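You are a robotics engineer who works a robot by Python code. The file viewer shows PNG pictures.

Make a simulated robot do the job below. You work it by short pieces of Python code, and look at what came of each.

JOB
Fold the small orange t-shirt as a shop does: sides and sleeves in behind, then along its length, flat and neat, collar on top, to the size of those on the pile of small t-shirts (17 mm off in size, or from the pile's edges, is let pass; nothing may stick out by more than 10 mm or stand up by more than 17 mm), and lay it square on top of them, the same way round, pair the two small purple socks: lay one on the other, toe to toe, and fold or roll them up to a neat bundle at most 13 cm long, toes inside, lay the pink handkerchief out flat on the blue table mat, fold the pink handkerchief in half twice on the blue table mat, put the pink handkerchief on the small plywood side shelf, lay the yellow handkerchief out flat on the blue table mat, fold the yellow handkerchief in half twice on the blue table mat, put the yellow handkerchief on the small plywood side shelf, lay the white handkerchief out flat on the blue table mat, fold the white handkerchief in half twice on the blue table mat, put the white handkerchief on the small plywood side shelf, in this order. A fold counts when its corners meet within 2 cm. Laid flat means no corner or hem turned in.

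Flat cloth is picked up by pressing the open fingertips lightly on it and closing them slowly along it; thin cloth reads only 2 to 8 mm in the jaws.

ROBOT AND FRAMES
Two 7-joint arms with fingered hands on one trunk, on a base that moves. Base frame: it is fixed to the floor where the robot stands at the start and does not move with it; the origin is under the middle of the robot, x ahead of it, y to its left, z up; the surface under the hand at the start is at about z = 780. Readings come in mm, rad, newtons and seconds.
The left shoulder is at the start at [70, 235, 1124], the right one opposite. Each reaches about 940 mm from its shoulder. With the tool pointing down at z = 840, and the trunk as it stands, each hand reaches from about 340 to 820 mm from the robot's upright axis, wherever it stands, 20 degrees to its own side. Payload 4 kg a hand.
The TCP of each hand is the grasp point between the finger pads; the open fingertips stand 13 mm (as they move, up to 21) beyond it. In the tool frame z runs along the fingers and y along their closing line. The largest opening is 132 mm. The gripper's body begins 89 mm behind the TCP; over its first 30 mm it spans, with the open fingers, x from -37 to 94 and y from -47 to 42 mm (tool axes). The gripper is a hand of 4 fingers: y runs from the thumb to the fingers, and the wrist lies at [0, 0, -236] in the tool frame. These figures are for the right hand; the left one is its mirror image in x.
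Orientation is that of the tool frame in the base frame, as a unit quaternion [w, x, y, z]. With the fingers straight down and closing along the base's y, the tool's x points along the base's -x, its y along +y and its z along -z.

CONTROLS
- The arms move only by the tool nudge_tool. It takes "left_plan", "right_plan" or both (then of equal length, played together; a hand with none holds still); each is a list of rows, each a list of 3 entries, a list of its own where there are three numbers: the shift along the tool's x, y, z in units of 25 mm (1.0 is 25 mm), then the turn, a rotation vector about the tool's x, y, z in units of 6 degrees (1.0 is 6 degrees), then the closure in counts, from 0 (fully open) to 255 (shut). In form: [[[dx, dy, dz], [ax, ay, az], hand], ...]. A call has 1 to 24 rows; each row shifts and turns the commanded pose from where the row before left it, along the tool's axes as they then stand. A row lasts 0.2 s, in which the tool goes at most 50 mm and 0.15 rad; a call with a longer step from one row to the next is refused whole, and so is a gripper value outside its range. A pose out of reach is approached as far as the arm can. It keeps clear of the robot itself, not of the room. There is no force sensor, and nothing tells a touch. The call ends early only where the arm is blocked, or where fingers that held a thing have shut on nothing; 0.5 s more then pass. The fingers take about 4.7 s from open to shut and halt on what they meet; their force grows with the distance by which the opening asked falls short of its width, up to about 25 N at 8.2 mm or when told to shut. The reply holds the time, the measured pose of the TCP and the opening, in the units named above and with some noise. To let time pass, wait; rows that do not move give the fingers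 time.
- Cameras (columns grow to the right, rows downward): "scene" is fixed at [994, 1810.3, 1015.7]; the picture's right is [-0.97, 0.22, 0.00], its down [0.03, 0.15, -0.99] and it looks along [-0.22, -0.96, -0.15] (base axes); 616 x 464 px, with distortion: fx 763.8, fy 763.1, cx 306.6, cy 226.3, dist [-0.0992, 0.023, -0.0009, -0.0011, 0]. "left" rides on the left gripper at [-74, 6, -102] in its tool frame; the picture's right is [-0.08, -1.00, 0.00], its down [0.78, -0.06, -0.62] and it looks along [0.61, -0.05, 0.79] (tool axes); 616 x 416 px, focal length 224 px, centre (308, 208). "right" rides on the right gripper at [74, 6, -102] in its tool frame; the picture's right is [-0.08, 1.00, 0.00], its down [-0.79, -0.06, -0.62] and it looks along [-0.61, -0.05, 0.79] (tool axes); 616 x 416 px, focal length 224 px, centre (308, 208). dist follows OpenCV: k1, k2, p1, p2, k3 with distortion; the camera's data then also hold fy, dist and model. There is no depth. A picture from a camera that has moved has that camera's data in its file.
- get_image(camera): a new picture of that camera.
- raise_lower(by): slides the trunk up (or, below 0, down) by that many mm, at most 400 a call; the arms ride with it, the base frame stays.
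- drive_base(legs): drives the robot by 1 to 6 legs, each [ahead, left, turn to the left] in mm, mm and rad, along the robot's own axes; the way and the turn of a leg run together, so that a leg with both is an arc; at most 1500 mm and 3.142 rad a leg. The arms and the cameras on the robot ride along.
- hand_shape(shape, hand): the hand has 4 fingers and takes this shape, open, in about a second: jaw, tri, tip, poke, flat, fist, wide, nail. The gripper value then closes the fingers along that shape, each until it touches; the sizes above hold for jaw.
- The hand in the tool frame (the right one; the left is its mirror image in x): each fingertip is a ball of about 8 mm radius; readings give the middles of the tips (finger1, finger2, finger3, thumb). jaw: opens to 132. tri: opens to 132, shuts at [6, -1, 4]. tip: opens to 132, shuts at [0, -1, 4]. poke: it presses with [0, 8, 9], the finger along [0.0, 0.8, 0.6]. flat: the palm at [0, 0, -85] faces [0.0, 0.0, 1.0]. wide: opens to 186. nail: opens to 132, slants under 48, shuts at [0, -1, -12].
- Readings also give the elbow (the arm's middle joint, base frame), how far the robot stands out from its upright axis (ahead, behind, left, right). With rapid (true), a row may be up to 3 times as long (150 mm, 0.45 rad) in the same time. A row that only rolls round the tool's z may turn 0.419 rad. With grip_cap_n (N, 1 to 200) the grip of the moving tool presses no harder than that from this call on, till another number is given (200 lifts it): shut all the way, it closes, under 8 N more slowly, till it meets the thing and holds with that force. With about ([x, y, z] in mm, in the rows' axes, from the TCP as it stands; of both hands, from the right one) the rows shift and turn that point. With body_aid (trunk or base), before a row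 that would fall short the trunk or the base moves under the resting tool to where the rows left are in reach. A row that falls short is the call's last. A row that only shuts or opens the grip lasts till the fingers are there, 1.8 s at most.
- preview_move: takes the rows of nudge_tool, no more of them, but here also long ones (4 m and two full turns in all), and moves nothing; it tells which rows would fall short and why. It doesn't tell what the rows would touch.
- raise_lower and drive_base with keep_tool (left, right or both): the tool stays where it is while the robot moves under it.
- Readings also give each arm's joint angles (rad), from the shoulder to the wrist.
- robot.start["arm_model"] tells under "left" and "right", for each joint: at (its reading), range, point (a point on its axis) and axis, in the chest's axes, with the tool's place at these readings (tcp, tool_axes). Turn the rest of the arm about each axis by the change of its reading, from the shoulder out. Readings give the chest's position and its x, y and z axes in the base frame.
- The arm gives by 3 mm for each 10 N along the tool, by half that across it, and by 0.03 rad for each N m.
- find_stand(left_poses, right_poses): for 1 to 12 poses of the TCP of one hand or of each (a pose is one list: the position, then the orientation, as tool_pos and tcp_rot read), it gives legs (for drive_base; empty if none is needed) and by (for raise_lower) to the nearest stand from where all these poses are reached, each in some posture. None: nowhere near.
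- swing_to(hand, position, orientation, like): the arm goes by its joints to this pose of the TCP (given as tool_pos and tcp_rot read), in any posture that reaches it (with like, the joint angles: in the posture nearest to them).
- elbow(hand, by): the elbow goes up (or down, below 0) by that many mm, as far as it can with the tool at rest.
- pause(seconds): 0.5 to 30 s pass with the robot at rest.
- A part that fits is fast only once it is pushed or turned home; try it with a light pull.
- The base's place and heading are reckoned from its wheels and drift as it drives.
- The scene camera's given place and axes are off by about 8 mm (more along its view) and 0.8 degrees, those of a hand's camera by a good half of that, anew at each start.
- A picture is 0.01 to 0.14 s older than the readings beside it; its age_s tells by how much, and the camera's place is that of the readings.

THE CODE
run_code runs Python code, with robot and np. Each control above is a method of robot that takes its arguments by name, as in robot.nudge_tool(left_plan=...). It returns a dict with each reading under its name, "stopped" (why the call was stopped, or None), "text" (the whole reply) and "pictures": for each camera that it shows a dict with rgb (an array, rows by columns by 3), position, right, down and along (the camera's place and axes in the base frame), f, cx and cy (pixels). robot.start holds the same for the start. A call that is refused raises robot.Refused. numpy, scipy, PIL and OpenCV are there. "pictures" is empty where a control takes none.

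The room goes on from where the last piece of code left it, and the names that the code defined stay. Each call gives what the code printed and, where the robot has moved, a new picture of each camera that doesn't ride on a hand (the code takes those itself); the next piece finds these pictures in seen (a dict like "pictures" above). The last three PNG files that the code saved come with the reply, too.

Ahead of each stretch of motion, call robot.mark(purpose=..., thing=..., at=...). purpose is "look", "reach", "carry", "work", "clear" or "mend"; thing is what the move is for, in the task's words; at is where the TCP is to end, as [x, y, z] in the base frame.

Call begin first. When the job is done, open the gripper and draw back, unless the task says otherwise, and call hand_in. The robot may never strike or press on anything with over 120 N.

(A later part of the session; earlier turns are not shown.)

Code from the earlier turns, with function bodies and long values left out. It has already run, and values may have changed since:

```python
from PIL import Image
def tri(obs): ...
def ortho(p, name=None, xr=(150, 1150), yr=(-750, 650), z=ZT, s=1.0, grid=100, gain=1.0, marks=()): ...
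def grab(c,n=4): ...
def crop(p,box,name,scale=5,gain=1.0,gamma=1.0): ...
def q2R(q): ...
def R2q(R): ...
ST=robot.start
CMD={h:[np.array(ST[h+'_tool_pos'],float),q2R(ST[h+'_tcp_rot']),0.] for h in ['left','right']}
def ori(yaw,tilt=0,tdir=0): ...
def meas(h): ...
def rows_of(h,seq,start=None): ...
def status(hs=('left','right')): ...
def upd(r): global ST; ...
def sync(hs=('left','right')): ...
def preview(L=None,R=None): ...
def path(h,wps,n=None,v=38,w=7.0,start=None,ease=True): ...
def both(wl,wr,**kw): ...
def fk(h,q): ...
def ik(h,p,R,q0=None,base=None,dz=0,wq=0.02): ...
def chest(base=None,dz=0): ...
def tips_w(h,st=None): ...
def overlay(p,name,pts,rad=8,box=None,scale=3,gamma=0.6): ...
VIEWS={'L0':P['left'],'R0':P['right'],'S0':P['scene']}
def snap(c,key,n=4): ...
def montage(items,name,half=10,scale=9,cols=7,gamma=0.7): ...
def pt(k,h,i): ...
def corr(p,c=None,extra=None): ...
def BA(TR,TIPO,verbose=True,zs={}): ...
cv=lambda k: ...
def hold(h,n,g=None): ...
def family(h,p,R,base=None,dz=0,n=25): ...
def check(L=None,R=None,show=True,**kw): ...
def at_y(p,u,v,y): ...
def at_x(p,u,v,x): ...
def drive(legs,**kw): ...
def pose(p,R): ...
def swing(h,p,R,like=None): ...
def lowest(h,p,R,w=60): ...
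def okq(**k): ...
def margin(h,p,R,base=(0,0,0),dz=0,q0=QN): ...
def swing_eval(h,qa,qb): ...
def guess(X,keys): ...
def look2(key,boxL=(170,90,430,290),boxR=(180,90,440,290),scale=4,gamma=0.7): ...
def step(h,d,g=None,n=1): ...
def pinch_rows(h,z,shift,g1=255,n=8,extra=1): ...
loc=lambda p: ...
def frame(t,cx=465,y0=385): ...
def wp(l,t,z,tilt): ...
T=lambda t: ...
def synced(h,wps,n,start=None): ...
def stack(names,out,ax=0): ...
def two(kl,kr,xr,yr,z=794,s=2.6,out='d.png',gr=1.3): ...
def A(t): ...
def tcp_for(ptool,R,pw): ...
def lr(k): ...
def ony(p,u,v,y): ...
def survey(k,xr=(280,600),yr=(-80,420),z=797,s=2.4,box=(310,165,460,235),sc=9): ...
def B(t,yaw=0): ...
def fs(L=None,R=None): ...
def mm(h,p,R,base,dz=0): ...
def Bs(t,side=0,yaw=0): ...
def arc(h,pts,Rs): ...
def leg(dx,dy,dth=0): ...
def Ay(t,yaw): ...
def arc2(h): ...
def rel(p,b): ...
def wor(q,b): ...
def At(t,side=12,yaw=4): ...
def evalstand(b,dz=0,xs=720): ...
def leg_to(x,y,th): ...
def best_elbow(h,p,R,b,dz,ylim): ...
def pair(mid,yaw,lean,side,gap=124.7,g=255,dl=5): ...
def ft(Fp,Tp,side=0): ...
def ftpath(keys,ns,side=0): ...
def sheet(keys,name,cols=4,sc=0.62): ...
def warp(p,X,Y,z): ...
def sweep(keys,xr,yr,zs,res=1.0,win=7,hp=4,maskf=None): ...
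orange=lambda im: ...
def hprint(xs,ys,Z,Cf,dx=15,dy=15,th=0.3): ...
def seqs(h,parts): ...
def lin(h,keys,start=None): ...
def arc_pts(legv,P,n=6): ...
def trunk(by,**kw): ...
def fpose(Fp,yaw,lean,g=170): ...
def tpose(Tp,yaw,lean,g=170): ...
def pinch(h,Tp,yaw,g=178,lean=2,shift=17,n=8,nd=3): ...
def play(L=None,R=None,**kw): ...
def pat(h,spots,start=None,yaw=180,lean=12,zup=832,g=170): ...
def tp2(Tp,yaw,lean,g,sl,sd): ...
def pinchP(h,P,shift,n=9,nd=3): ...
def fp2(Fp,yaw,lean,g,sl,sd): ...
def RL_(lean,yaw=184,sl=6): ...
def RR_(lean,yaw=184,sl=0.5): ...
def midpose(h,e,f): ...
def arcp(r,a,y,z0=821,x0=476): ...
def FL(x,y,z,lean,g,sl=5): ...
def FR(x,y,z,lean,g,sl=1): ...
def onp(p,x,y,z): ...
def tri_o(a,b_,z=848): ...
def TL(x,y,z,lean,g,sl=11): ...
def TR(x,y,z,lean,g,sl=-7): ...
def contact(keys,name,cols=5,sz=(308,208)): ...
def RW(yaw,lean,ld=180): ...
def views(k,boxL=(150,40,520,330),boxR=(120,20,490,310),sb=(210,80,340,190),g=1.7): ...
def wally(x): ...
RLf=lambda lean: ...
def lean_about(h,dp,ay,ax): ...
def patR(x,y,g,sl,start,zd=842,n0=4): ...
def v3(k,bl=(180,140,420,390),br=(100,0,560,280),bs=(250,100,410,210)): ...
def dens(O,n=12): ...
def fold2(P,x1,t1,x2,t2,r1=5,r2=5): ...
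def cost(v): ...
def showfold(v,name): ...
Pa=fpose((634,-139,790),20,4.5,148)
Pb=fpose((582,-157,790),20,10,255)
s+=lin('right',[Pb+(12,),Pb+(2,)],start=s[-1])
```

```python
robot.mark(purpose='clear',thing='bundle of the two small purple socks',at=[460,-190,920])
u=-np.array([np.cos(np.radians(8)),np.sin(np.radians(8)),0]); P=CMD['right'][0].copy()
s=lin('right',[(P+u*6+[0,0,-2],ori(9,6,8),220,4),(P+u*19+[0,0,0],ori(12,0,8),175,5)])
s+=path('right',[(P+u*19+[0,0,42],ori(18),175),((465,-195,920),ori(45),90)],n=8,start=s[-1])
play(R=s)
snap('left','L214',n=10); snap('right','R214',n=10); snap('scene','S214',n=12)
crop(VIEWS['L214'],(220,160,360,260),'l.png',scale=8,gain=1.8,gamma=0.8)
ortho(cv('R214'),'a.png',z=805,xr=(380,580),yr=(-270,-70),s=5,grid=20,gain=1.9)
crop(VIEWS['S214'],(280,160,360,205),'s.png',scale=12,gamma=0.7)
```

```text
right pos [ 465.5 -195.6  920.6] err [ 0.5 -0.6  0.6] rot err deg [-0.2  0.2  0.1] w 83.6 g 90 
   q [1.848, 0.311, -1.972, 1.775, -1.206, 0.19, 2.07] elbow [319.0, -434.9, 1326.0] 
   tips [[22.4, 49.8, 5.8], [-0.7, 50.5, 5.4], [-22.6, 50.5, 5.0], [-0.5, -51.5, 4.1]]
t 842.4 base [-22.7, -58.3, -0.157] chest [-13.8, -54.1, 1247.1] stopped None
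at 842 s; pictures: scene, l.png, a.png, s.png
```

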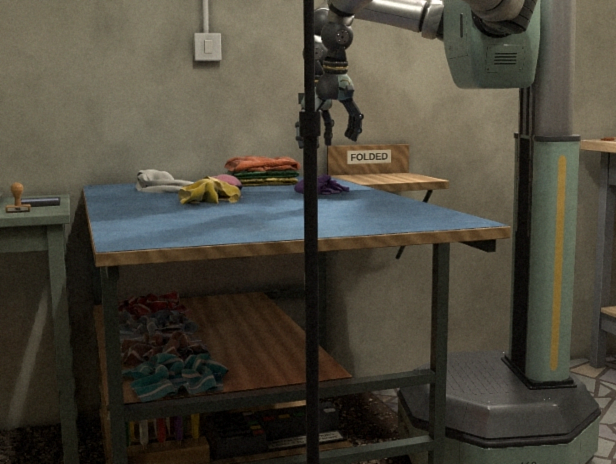

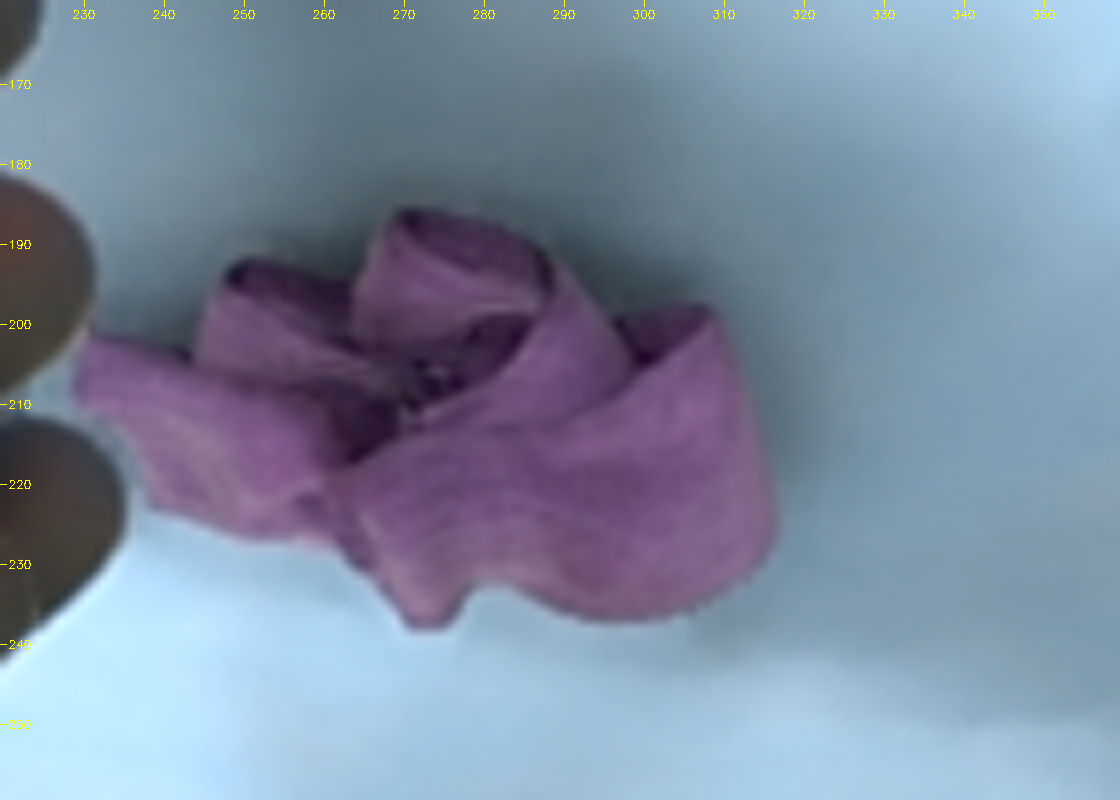

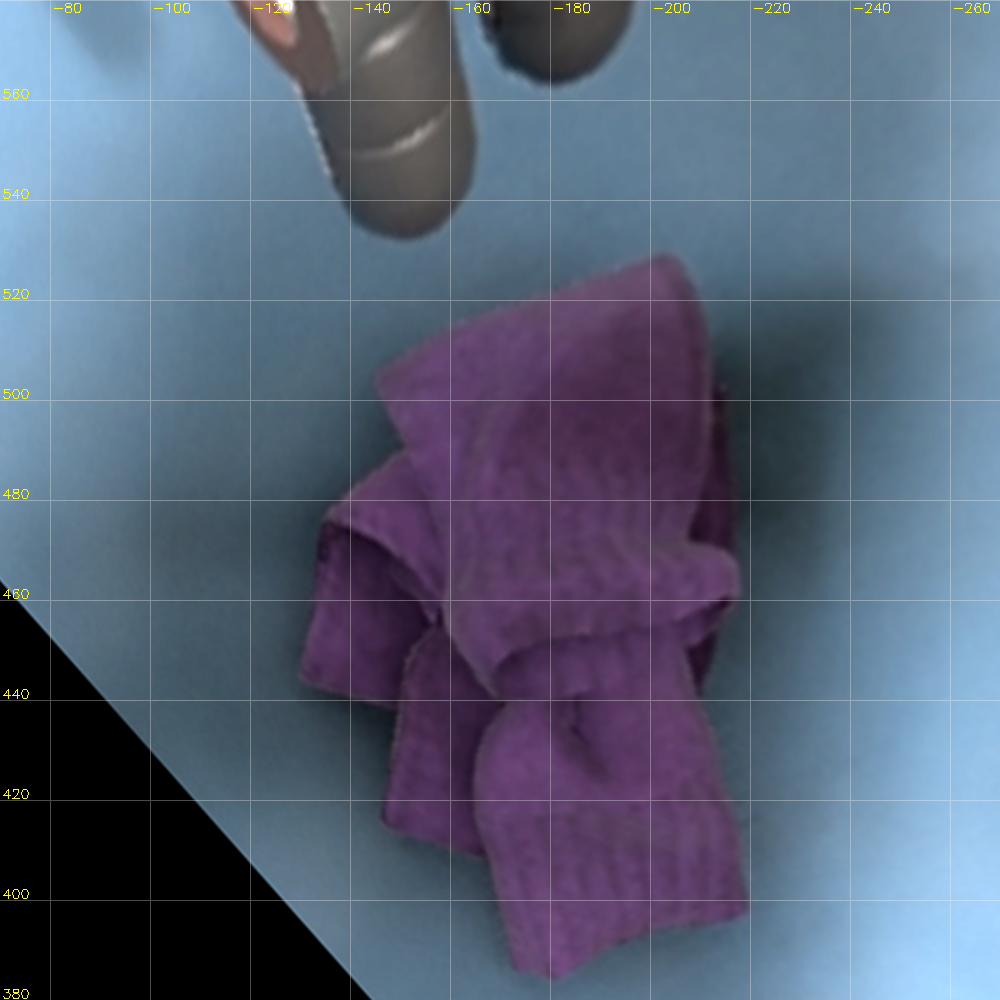

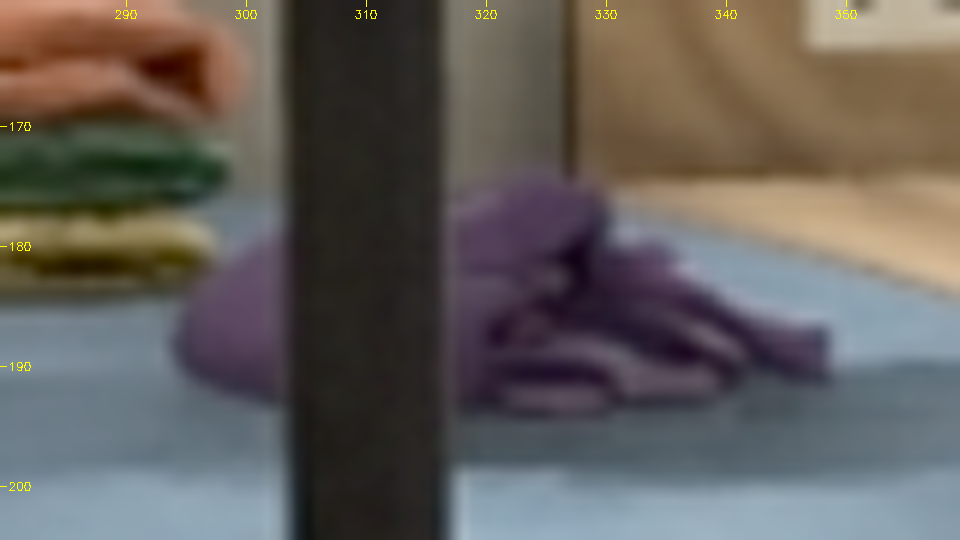

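```python
robot.mark(purpose='mend',thing='outer cuff of the two small purple socks',at=[462,-183,836])
Pa=(np.array([458,-184,837.]),ori(14,3,14),178)
s=path('right',[(Pa[0]+[0,0,30],Pa[1],178),Pa],n=7)
play(R=s)
print(tips_w('right'))
snap('left','L215',n=8); snap('right','R215',n=8); snap('scene','S215',n=12)
crop(VIEWS['R215'],(160,60,460,280),'r.png',scale=4,gain=1.9,gamma=0.8)
crop(VIEWS['L215'],(220,170,340,270),'l.png',scale=8,gain=1.8,gamma=0.8)
crop(VIEWS['S215'],(280,150,360,205),'s.png',scale=12,gamma=0.7)
```

```text
right pos [ 458.5 -184.6  836.5] err [ 0.5 -0.6 -0.5] rot err deg [0.1 0.1 0.1] w 39.5 g 178 
   q [1.658, 0.302, -1.983, 1.756, -1.141, -0.037, 2.602] elbow [328.9, -434.0, 1258.8] 
   tips [[22.8, 26.9, 5.7], [-0.4, 28.5, 5.4], [-23.2, 27.6, 5.8], [-0.4, -30.5, 4.6]]
t 844.2 base [-22.7, -58.3, -0.157] chest [-13.5, -54.1, 1244.6] stopped None
[[ 479.3 -155.9  832.2]
 [ 486.5 -178.   832.6]
 [ 491.2 -200.3  832.1]
 [ 429.3 -192.3  830.3]]
at 844 s; pictures: scene, r.png, l.png, s.png
```

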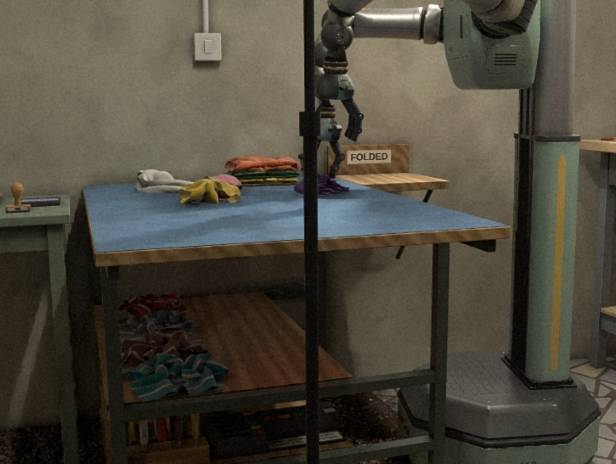

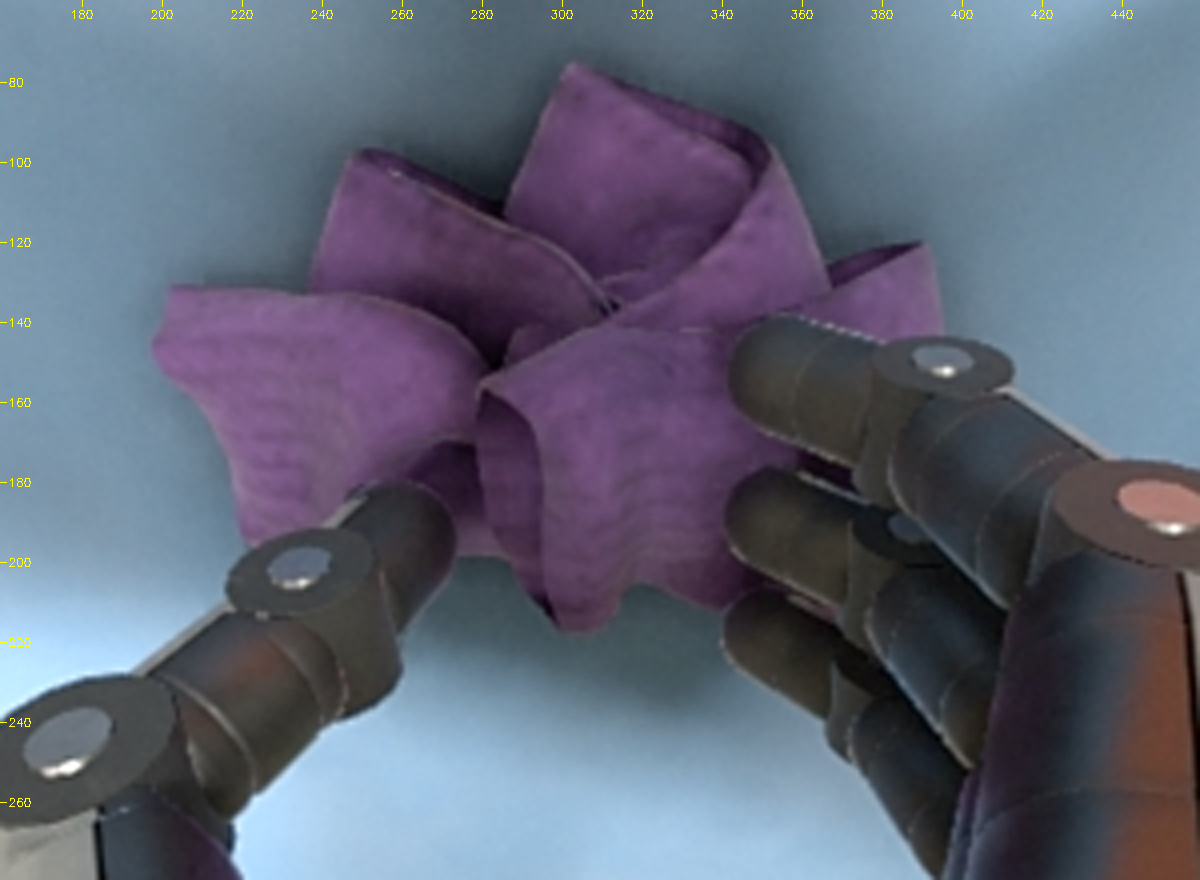

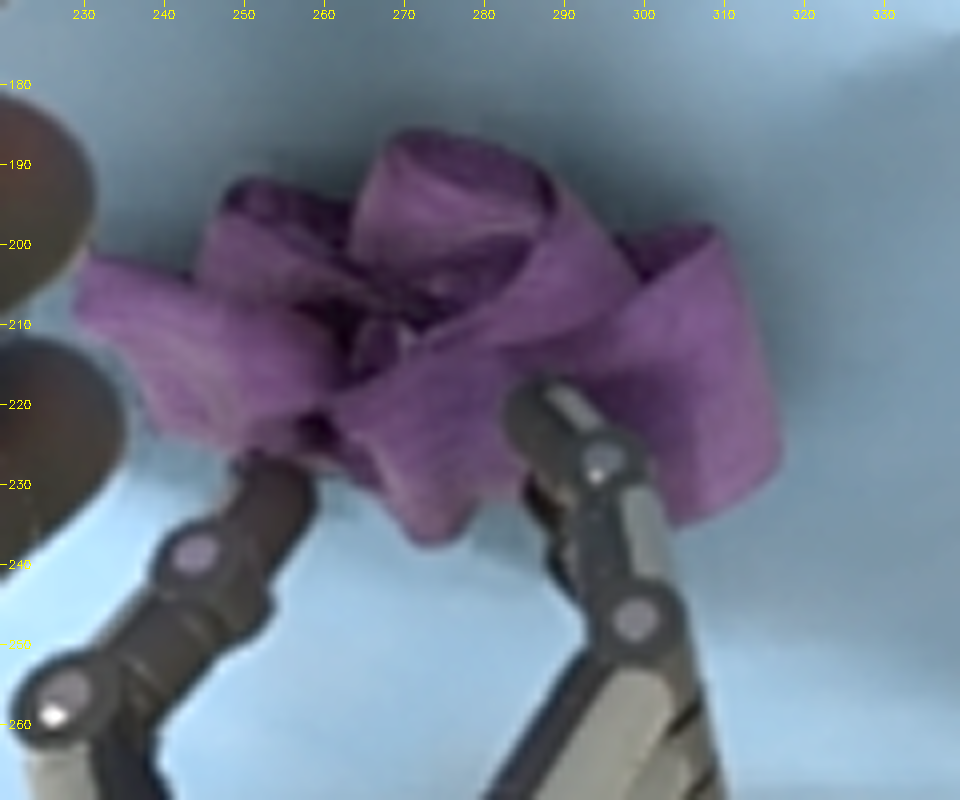

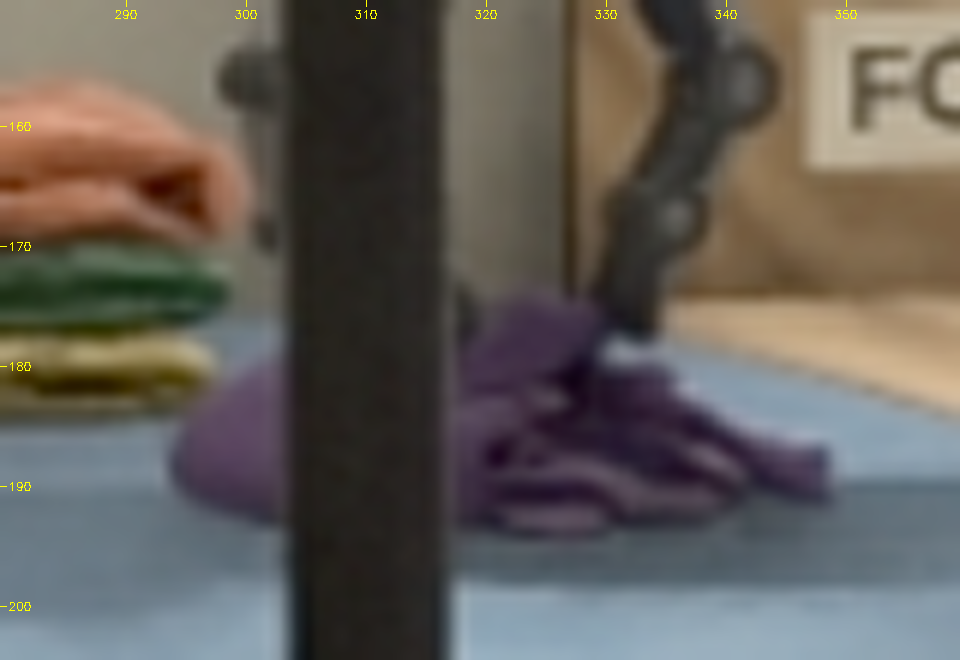

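```python
robot.mark(purpose='mend',thing='outer cuff of the two small purple socks',at=[454,-183,832])
s=lin('right',[((458,-183,833),ori(14,2,14),182,1),((453,-183,832),ori(14,2,14),255,8),((453,-183,832),ori(14,2,14),255,1)])
s+=lin('right',[((470,-181,858),ori(14,0,14),255,3)],start=s[-1])
play(R=s)
snap('left','L216',n=8); snap('right','R216',n=8); snap('scene','S216',n=12)
crop(VIEWS['R216'],(160,60,460,280),'r.png',scale=4,gain=1.9,gamma=0.8)
crop(VIEWS['L216'],(220,170,340,270),'l.png',scale=8,gain=1.8,gamma=0.8)
crop(VIEWS['S216'],(280,150,360,205),'s.png',scale=12,gamma=0.7)
```

```text
right pos [ 470.5 -180.4  858.4] err [0.5 0.6 0.4] rot err deg [ 0.1 -0.1 -0. ] w 0.0 g 255.0 
   q [1.686, 0.264, -1.951, 1.677, -1.204, 0.066, 2.569] elbow [332.8, -421.1, 1270.9] 
   tips [[22.8, -5.6, 0.5], [-0.1, 15.9, 6.7], [-22.6, -5.3, -1.1], [-0.4, 2.0, -2.5]]
t 848.2 base [-22.7, -58.3, -0.157] chest [-13.5, -54.0, 1244.6] stopped None
at 848 s; pictures: scene, r.png, l.png, s.png
```

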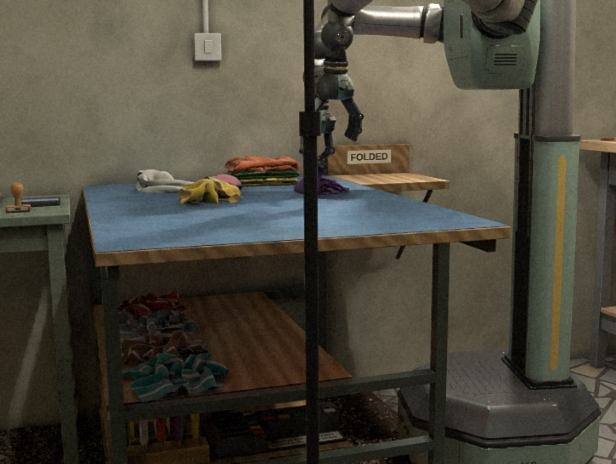

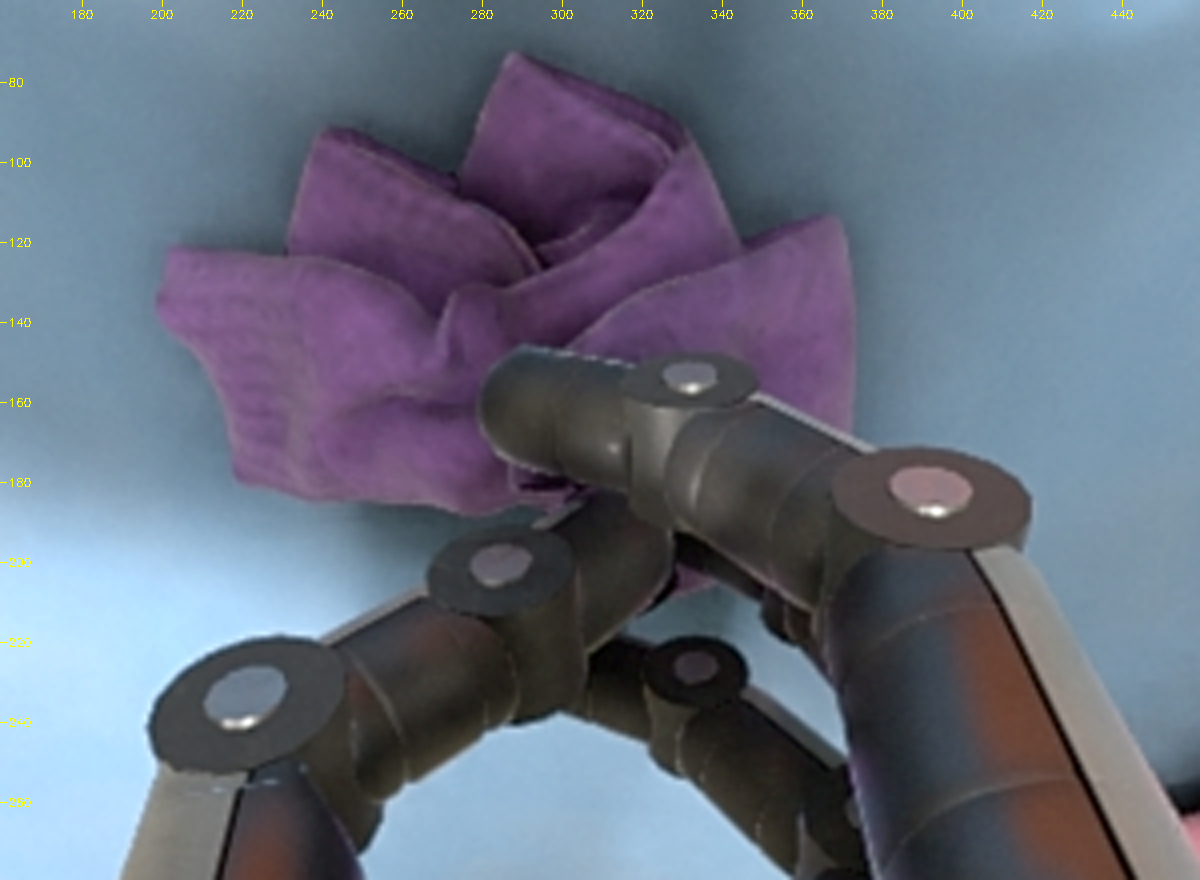

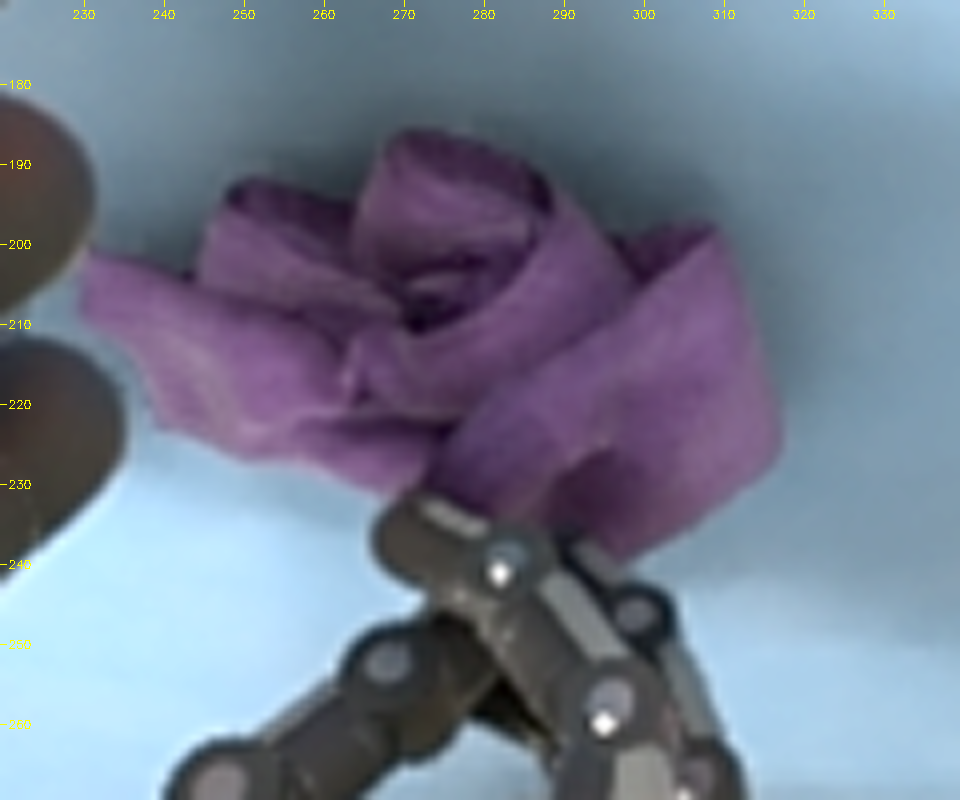

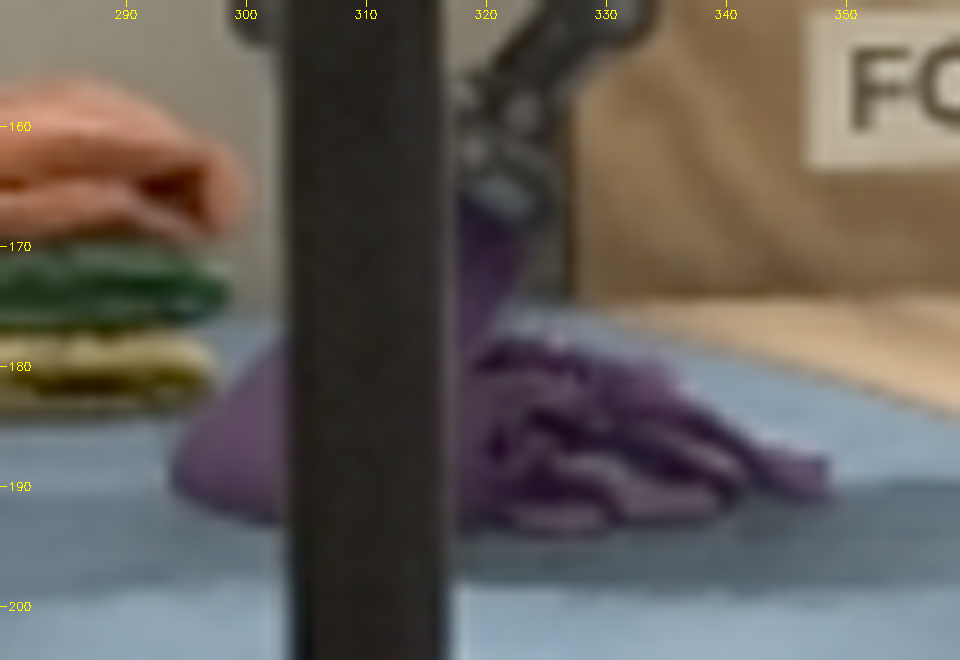

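```python
robot.mark(purpose='mend',thing='outer cuff of the two small purple socks',at=[591,-152,803])
s=path('right',[((510,-173,880),ori(16,4,196),255),((562,-161,852),ori(19,6,200),255),((591,-152,803),ori(20,2,200),255)],n=11)
u=np.array([np.cos(np.radians(20)),np.sin(np.radians(20)),0]); P=np.array([591,-152,803.])
s+=lin('right',[(P+u*6,ori(20,1,200),220,3),(P+u*14+[0,0,3],ori(20),190,3)],start=s[-1])
s+=path('right',[(P+u*14+[0,0,40],ori(20),190),((490,-190,915),ori(24),130)],n=7,start=s[-1])
play(R=s)
snap('left','L217',n=8); snap('right','R217',n=10); snap('scene','S217',n=12)
ortho(cv('R217'),'a.png',z=800,xr=(370,640),yr=(-260,-80),s=4.5,grid=20,gain=1.9)
crop(VIEWS['L217'],(215,160,385,260),'l.png',scale=7,gain=1.8,gamma=0.8)
crop(VIEWS['S217'],(255,160,360,205),'s.png',scale=10,gamma=0.7)
```

```text
right pos [ 491.2 -189.5  915.3] err [1.2 0.5 0.3] rot err deg [ 0.  0. -0.] w 63.3 g 130 
   q [1.798, 0.269, -1.941, 1.651, -1.239, 0.187, 2.363] elbow [327.8, -422.0, 1312.0] 
   tips [[23.7, 40.6, 4.9], [0.2, 40.2, 4.6], [-22.8, 40.5, 4.6], [0.2, -40.5, 4.1]]
t 853.6 base [-22.7, -58.3, -0.157] chest [-13.7, -54.2, 1248.0] stopped None
at 854 s; pictures: scene, a.png, l.png, s.png
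```

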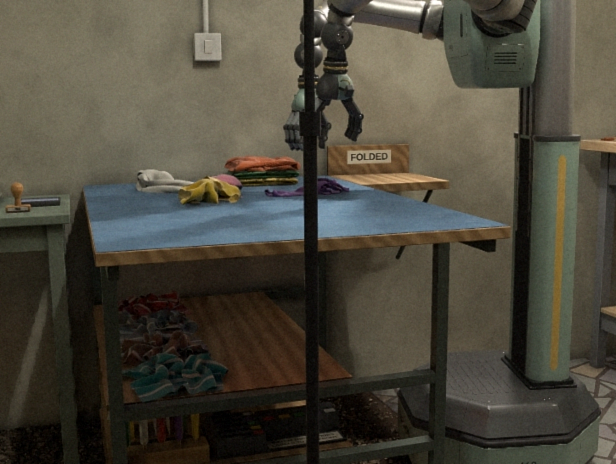

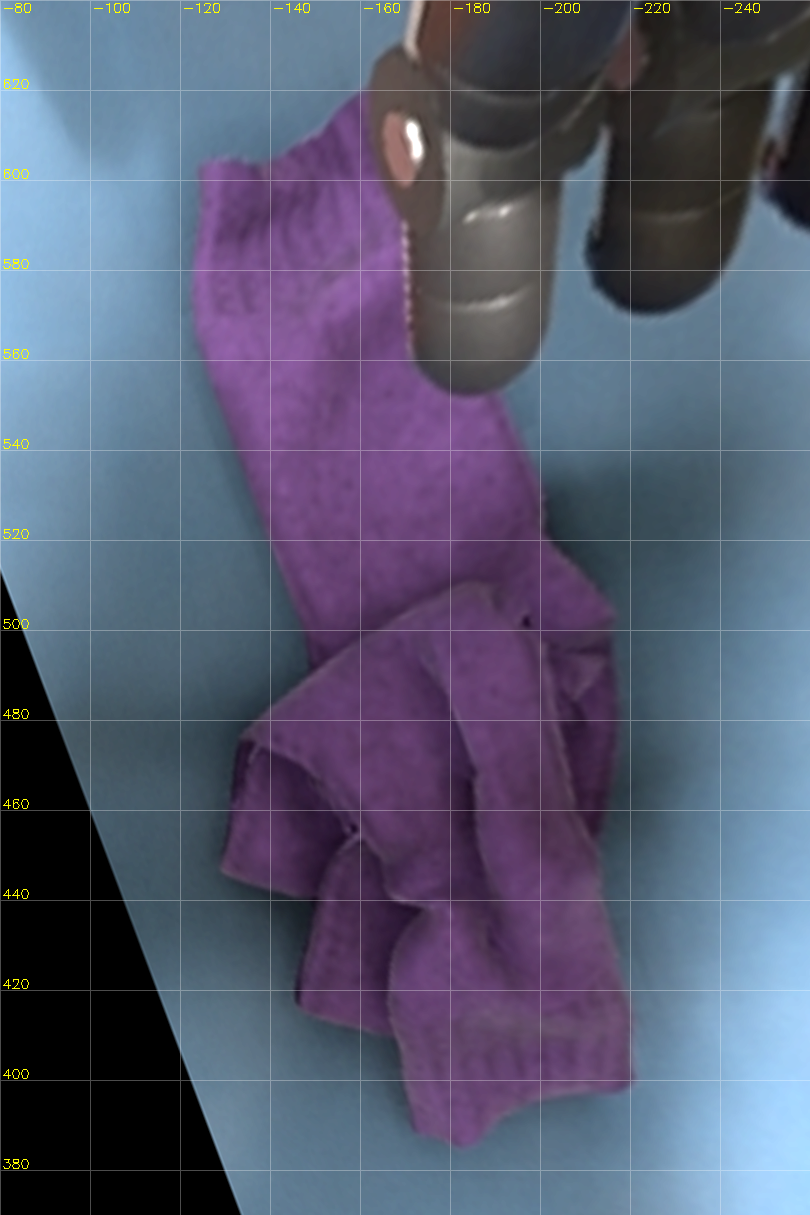

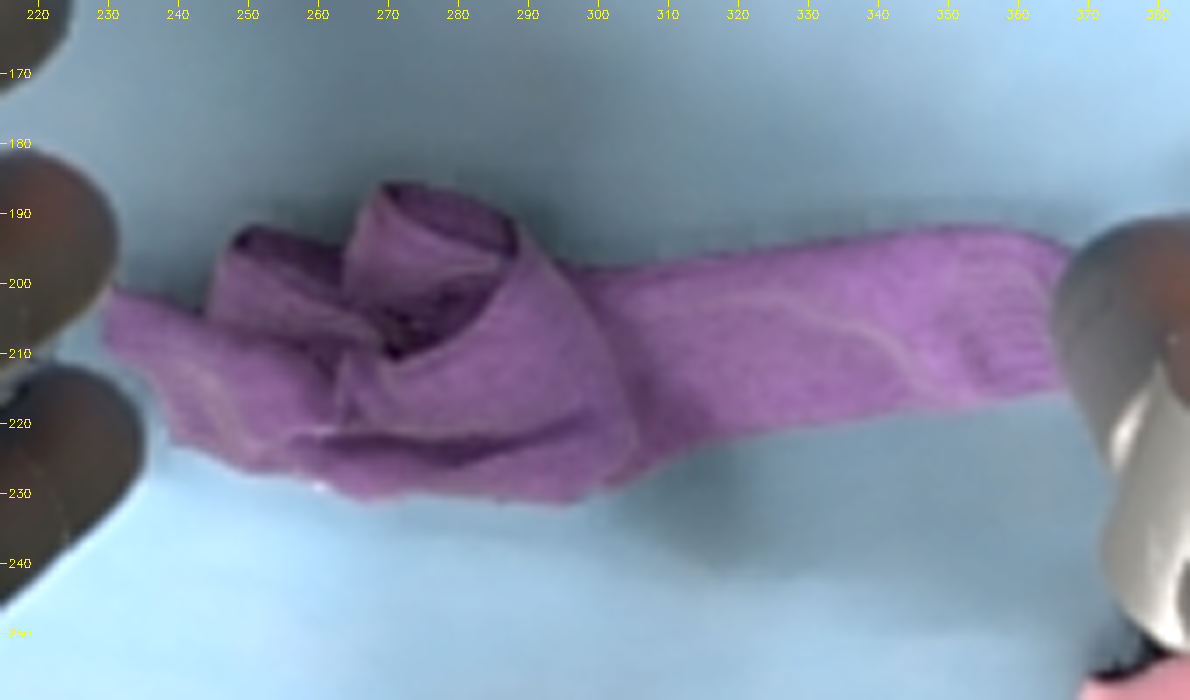

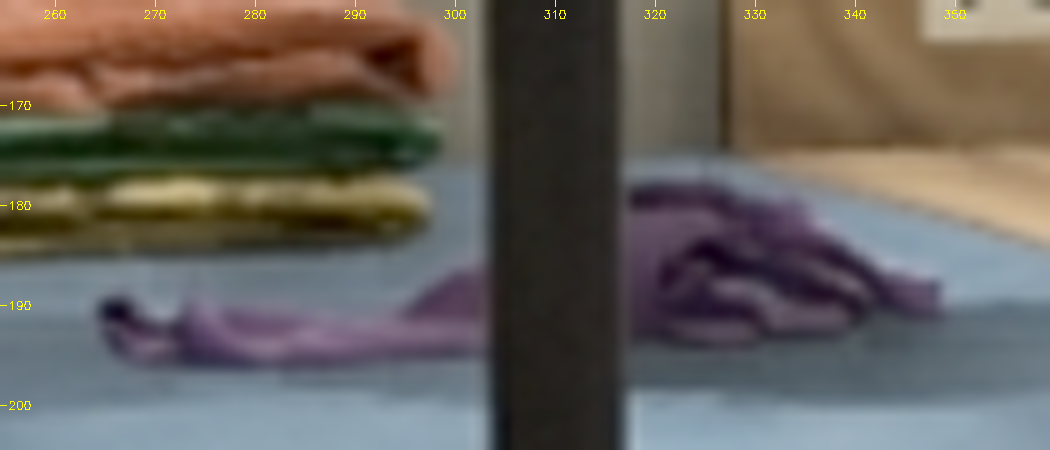

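```python
robot.mark(purpose='mend',thing='inner cuff of the two small purple socks',at=[405,-195,805])
r=robot.hand_shape(shape='tip',hand='right'); upd(r); CMD['right'][2]=0
print(r['text'])
snap('right','R218',n=4); snap('scene','S218',n=6); Image.fromarray(np.clip(VIEWS['R218']['rgb']*1.6,0,255).astype(np.uint8)).resize((1232,832)).save('a.png')
crop(VIEWS['S218'],(260,80,380,205),'s.png',scale=7,gamma=0.7)
```

```text
time_s: 854.5
left_tool_pos: [480.9, 9.0, 949.9]
left_tcp_rot: [0.059, 0.73, -0.678, 0.063]
left_width: 79.4
left_shape: jaw
left_fingertips: [[-23.4, 47.8, 4.1], [0.0, 47.0, 6.0], [23.0, 48.2, 6.0], [-0.8, -49.1, 4.2]]
left_joint angles: [1.93, 0.707, -1.988, 2.04, -1.119, 0.159, -0.009]
left_elbow: [381.1, 319.1, 1333.8]
right_tool_pos: [491.3, -189.5, 915.0]
right_tcp_rot: [0.0, 0.545, 0.839, -0.001]
right_width: 127.0
right_shape: tip
right_fingertips: [[23.2, 93.9, -4.8], [-0.3, 74.1, 6.4], [-23.5, 97.0, -8.4], [0.2, -71.0, 5.0]]
right_joint angles: [1.798, 0.269, -1.941, 1.648, -1.241, 0.19, 2.361]
right_elbow: [328.1, -420.7, 1312.0]
trunk travel left (down, up): [-726.0, 214.0]
robot x, y, heading: [-22.7, -58.3, -0.157]
stands out: [640.0, 290.0, 520.0, 360.0]
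chest position: [-13.6, -54.0, 1248.0]
chest axes: [[0.9868, -0.1615, -0.0083], [0.1615, 0.9869, -0.0064], [0.0092, 0.0049, 0.9999]]
at 855 s; pictures: scene, a.png, s.png
```

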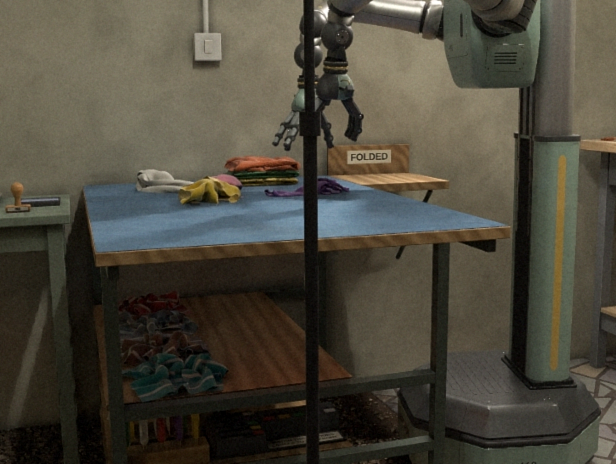

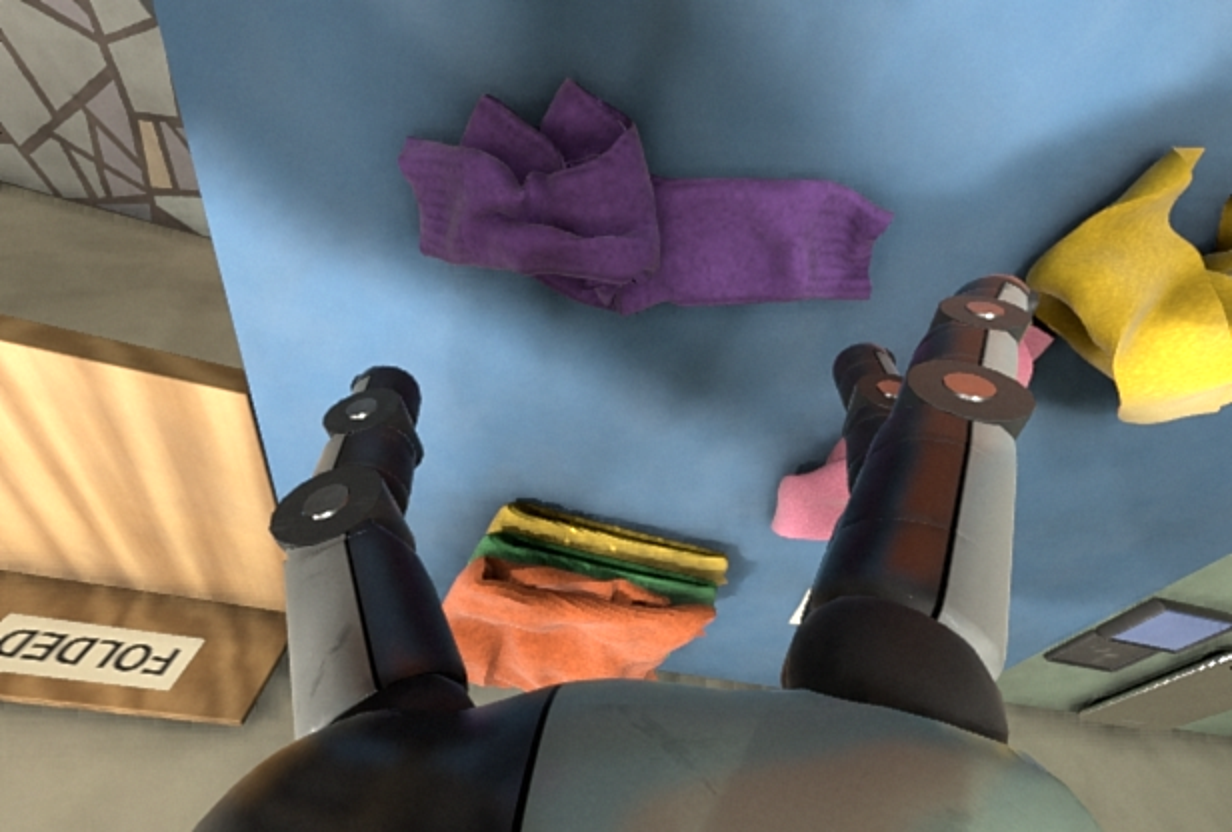

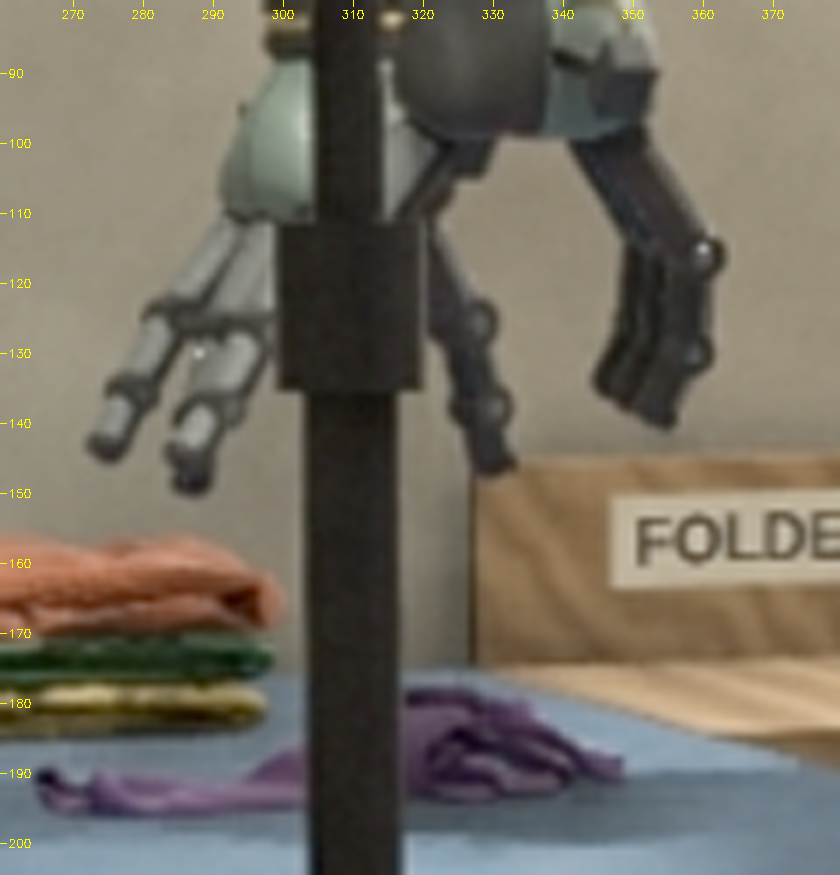

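```python
b=ST['robot x, y, heading']
Pa=tpose((374,-199,793),16,16,190); Pb=tpose((394,-194,798),16,16,255)
print(mm('right',Pa[0],Pa[1],b),Pa[0],Pb[0])
robot.mark(purpose='mend',thing='inner cuff of the two small purple socks',at=[402,-192,805])
s=path('right',[((425,-192,880),ori(20,8,16),150),(Pa[0]+[0,0,22],Pa[1],190),Pa],n=14)
s=[(p,R,min(190,(i+1)*15)) for i,(p,R,g) in enumerate(s)]
print(check(R=s))
play(R=s)
print(tips_w('right'))
snap('left','L219',n=8); snap('right','R219',n=8); snap('scene','S219',n=12)
crop(VIEWS['R219'],(160,60,460,280),'r.png',scale=4,gain=1.9,gamma=0.8)
crop(VIEWS['S219'],(290,150,370,205),'s.png',scale=12,gamma=0.7)
```

```text
0.33 [ 397.5 -192.3  804. ] [ 402.  -191.7  804.3]
every row is in reach
True
right pos [ 398.1 -192.   804.1] err [0.6 0.3 0.1] rot err deg [-0.   0.1  0.3] w 33.6 g 190 
   q [1.566, 0.445, -2.065, 2.093, -0.997, -0.503, 2.669] elbow [307.1, -480.0, 1229.9] 
   tips [[23.1, 103.2, -12.9], [0.3, 23.8, 5.1], [-23.2, 102.2, -12.1], [0.3, -26.7, 4.6]]
t 857.8 base [-22.7, -58.3, -0.157] chest [-14.1, -54.1, 1248.6] stopped None
[[ 483.4 -142.9  844.8]
 [ 421.3 -184.9  805.7]
 [ 495.8 -187.6  843.8]
 [ 374.6 -198.6  792.4]]
at 858 s; pictures: scene, r.png, s.png
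```

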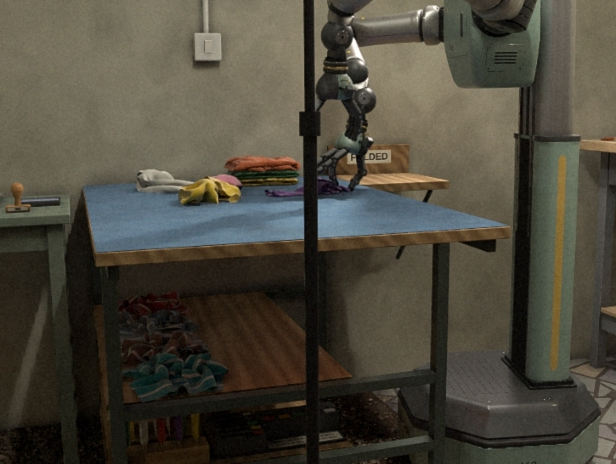

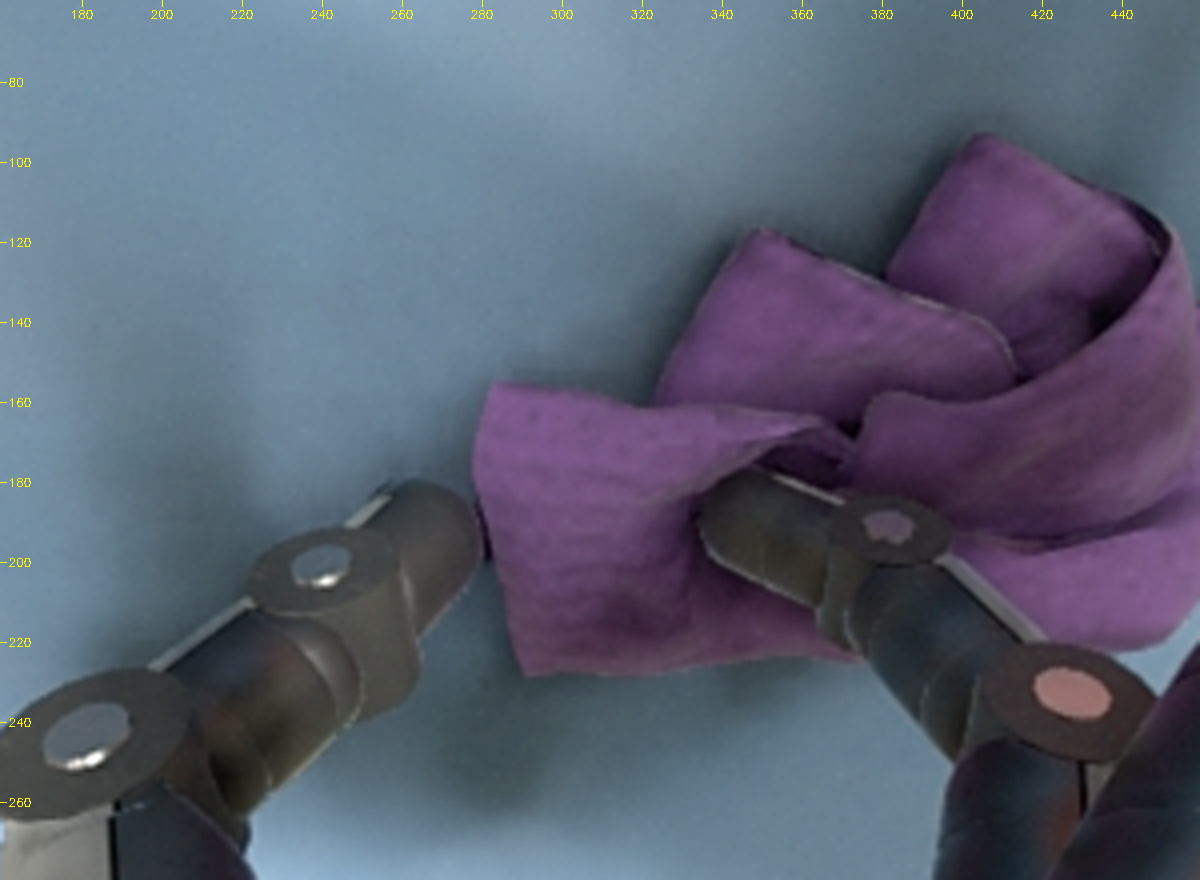

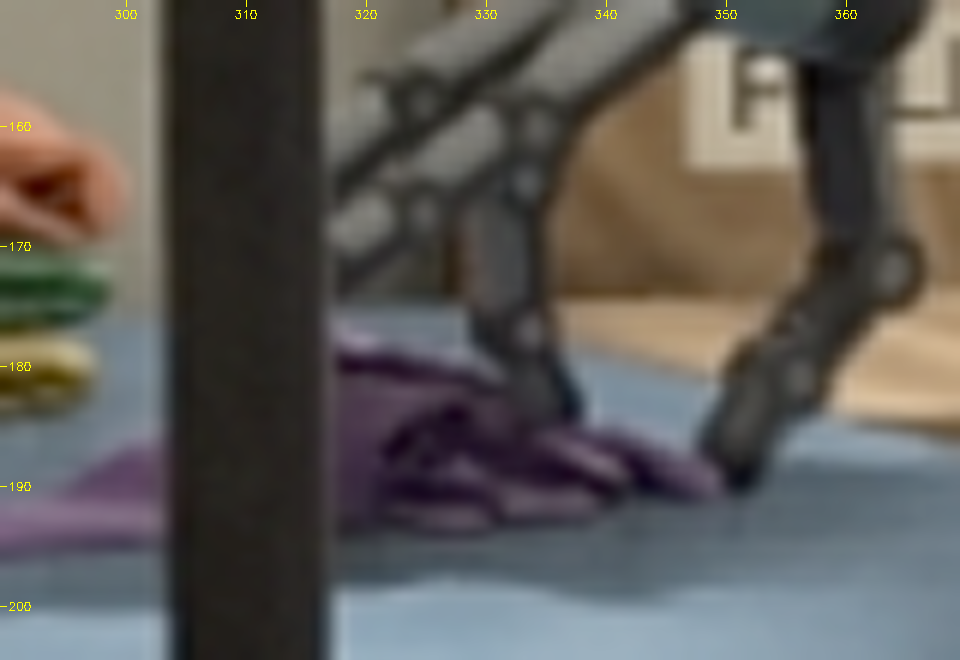

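```python
robot.mark(purpose='mend',thing='inner cuff of the two small purple socks',at=[415,-190,850])
Pm=tpose((384,-196,792.5),16,20,220); Pb=tpose((391,-194,796),16,18,255)
s=lin('right',[Pm+(4,),Pb+(4,),Pb+(2,),((412,-190,850),ori(16,8,16),255,4)])
play(R=s)
snap('left','L220',n=8); snap('right','R220',n=8); snap('scene','S220',n=12)
crop(VIEWS['R220'],(200,40,500,280),'r.png',scale=4,gain=1.9,gamma=0.8)
crop(VIEWS['L220'],(200,170,340,280),'l.png',scale=7,gain=1.8,gamma=0.8)
crop(VIEWS['S220'],(290,150,370,205),'s.png',scale=12,gamma=0.7)
```

```text
right pos [ 413.  -189.8  850.4] err [1.  0.2 0.4] rot err deg [-0.  -0.1 -0.2] w 12.9 g 255.0 
   q [1.663, 0.4, -1.977, 2.016, -1.133, -0.216, 2.707] elbow [315.1, -465.1, 1267.0] 
   tips [[22.8, 78.0, 3.4], [0.0, 5.6, -0.2], [-23.1, 76.4, 1.9], [-0.6, -12.0, 1.9]]
t 861.1 base [-22.7, -58.3, -0.157] chest [-13.9, -54.2, 1251.2] stopped None
at 861 s; pictures: scene, r.png, l.png, s.png
```

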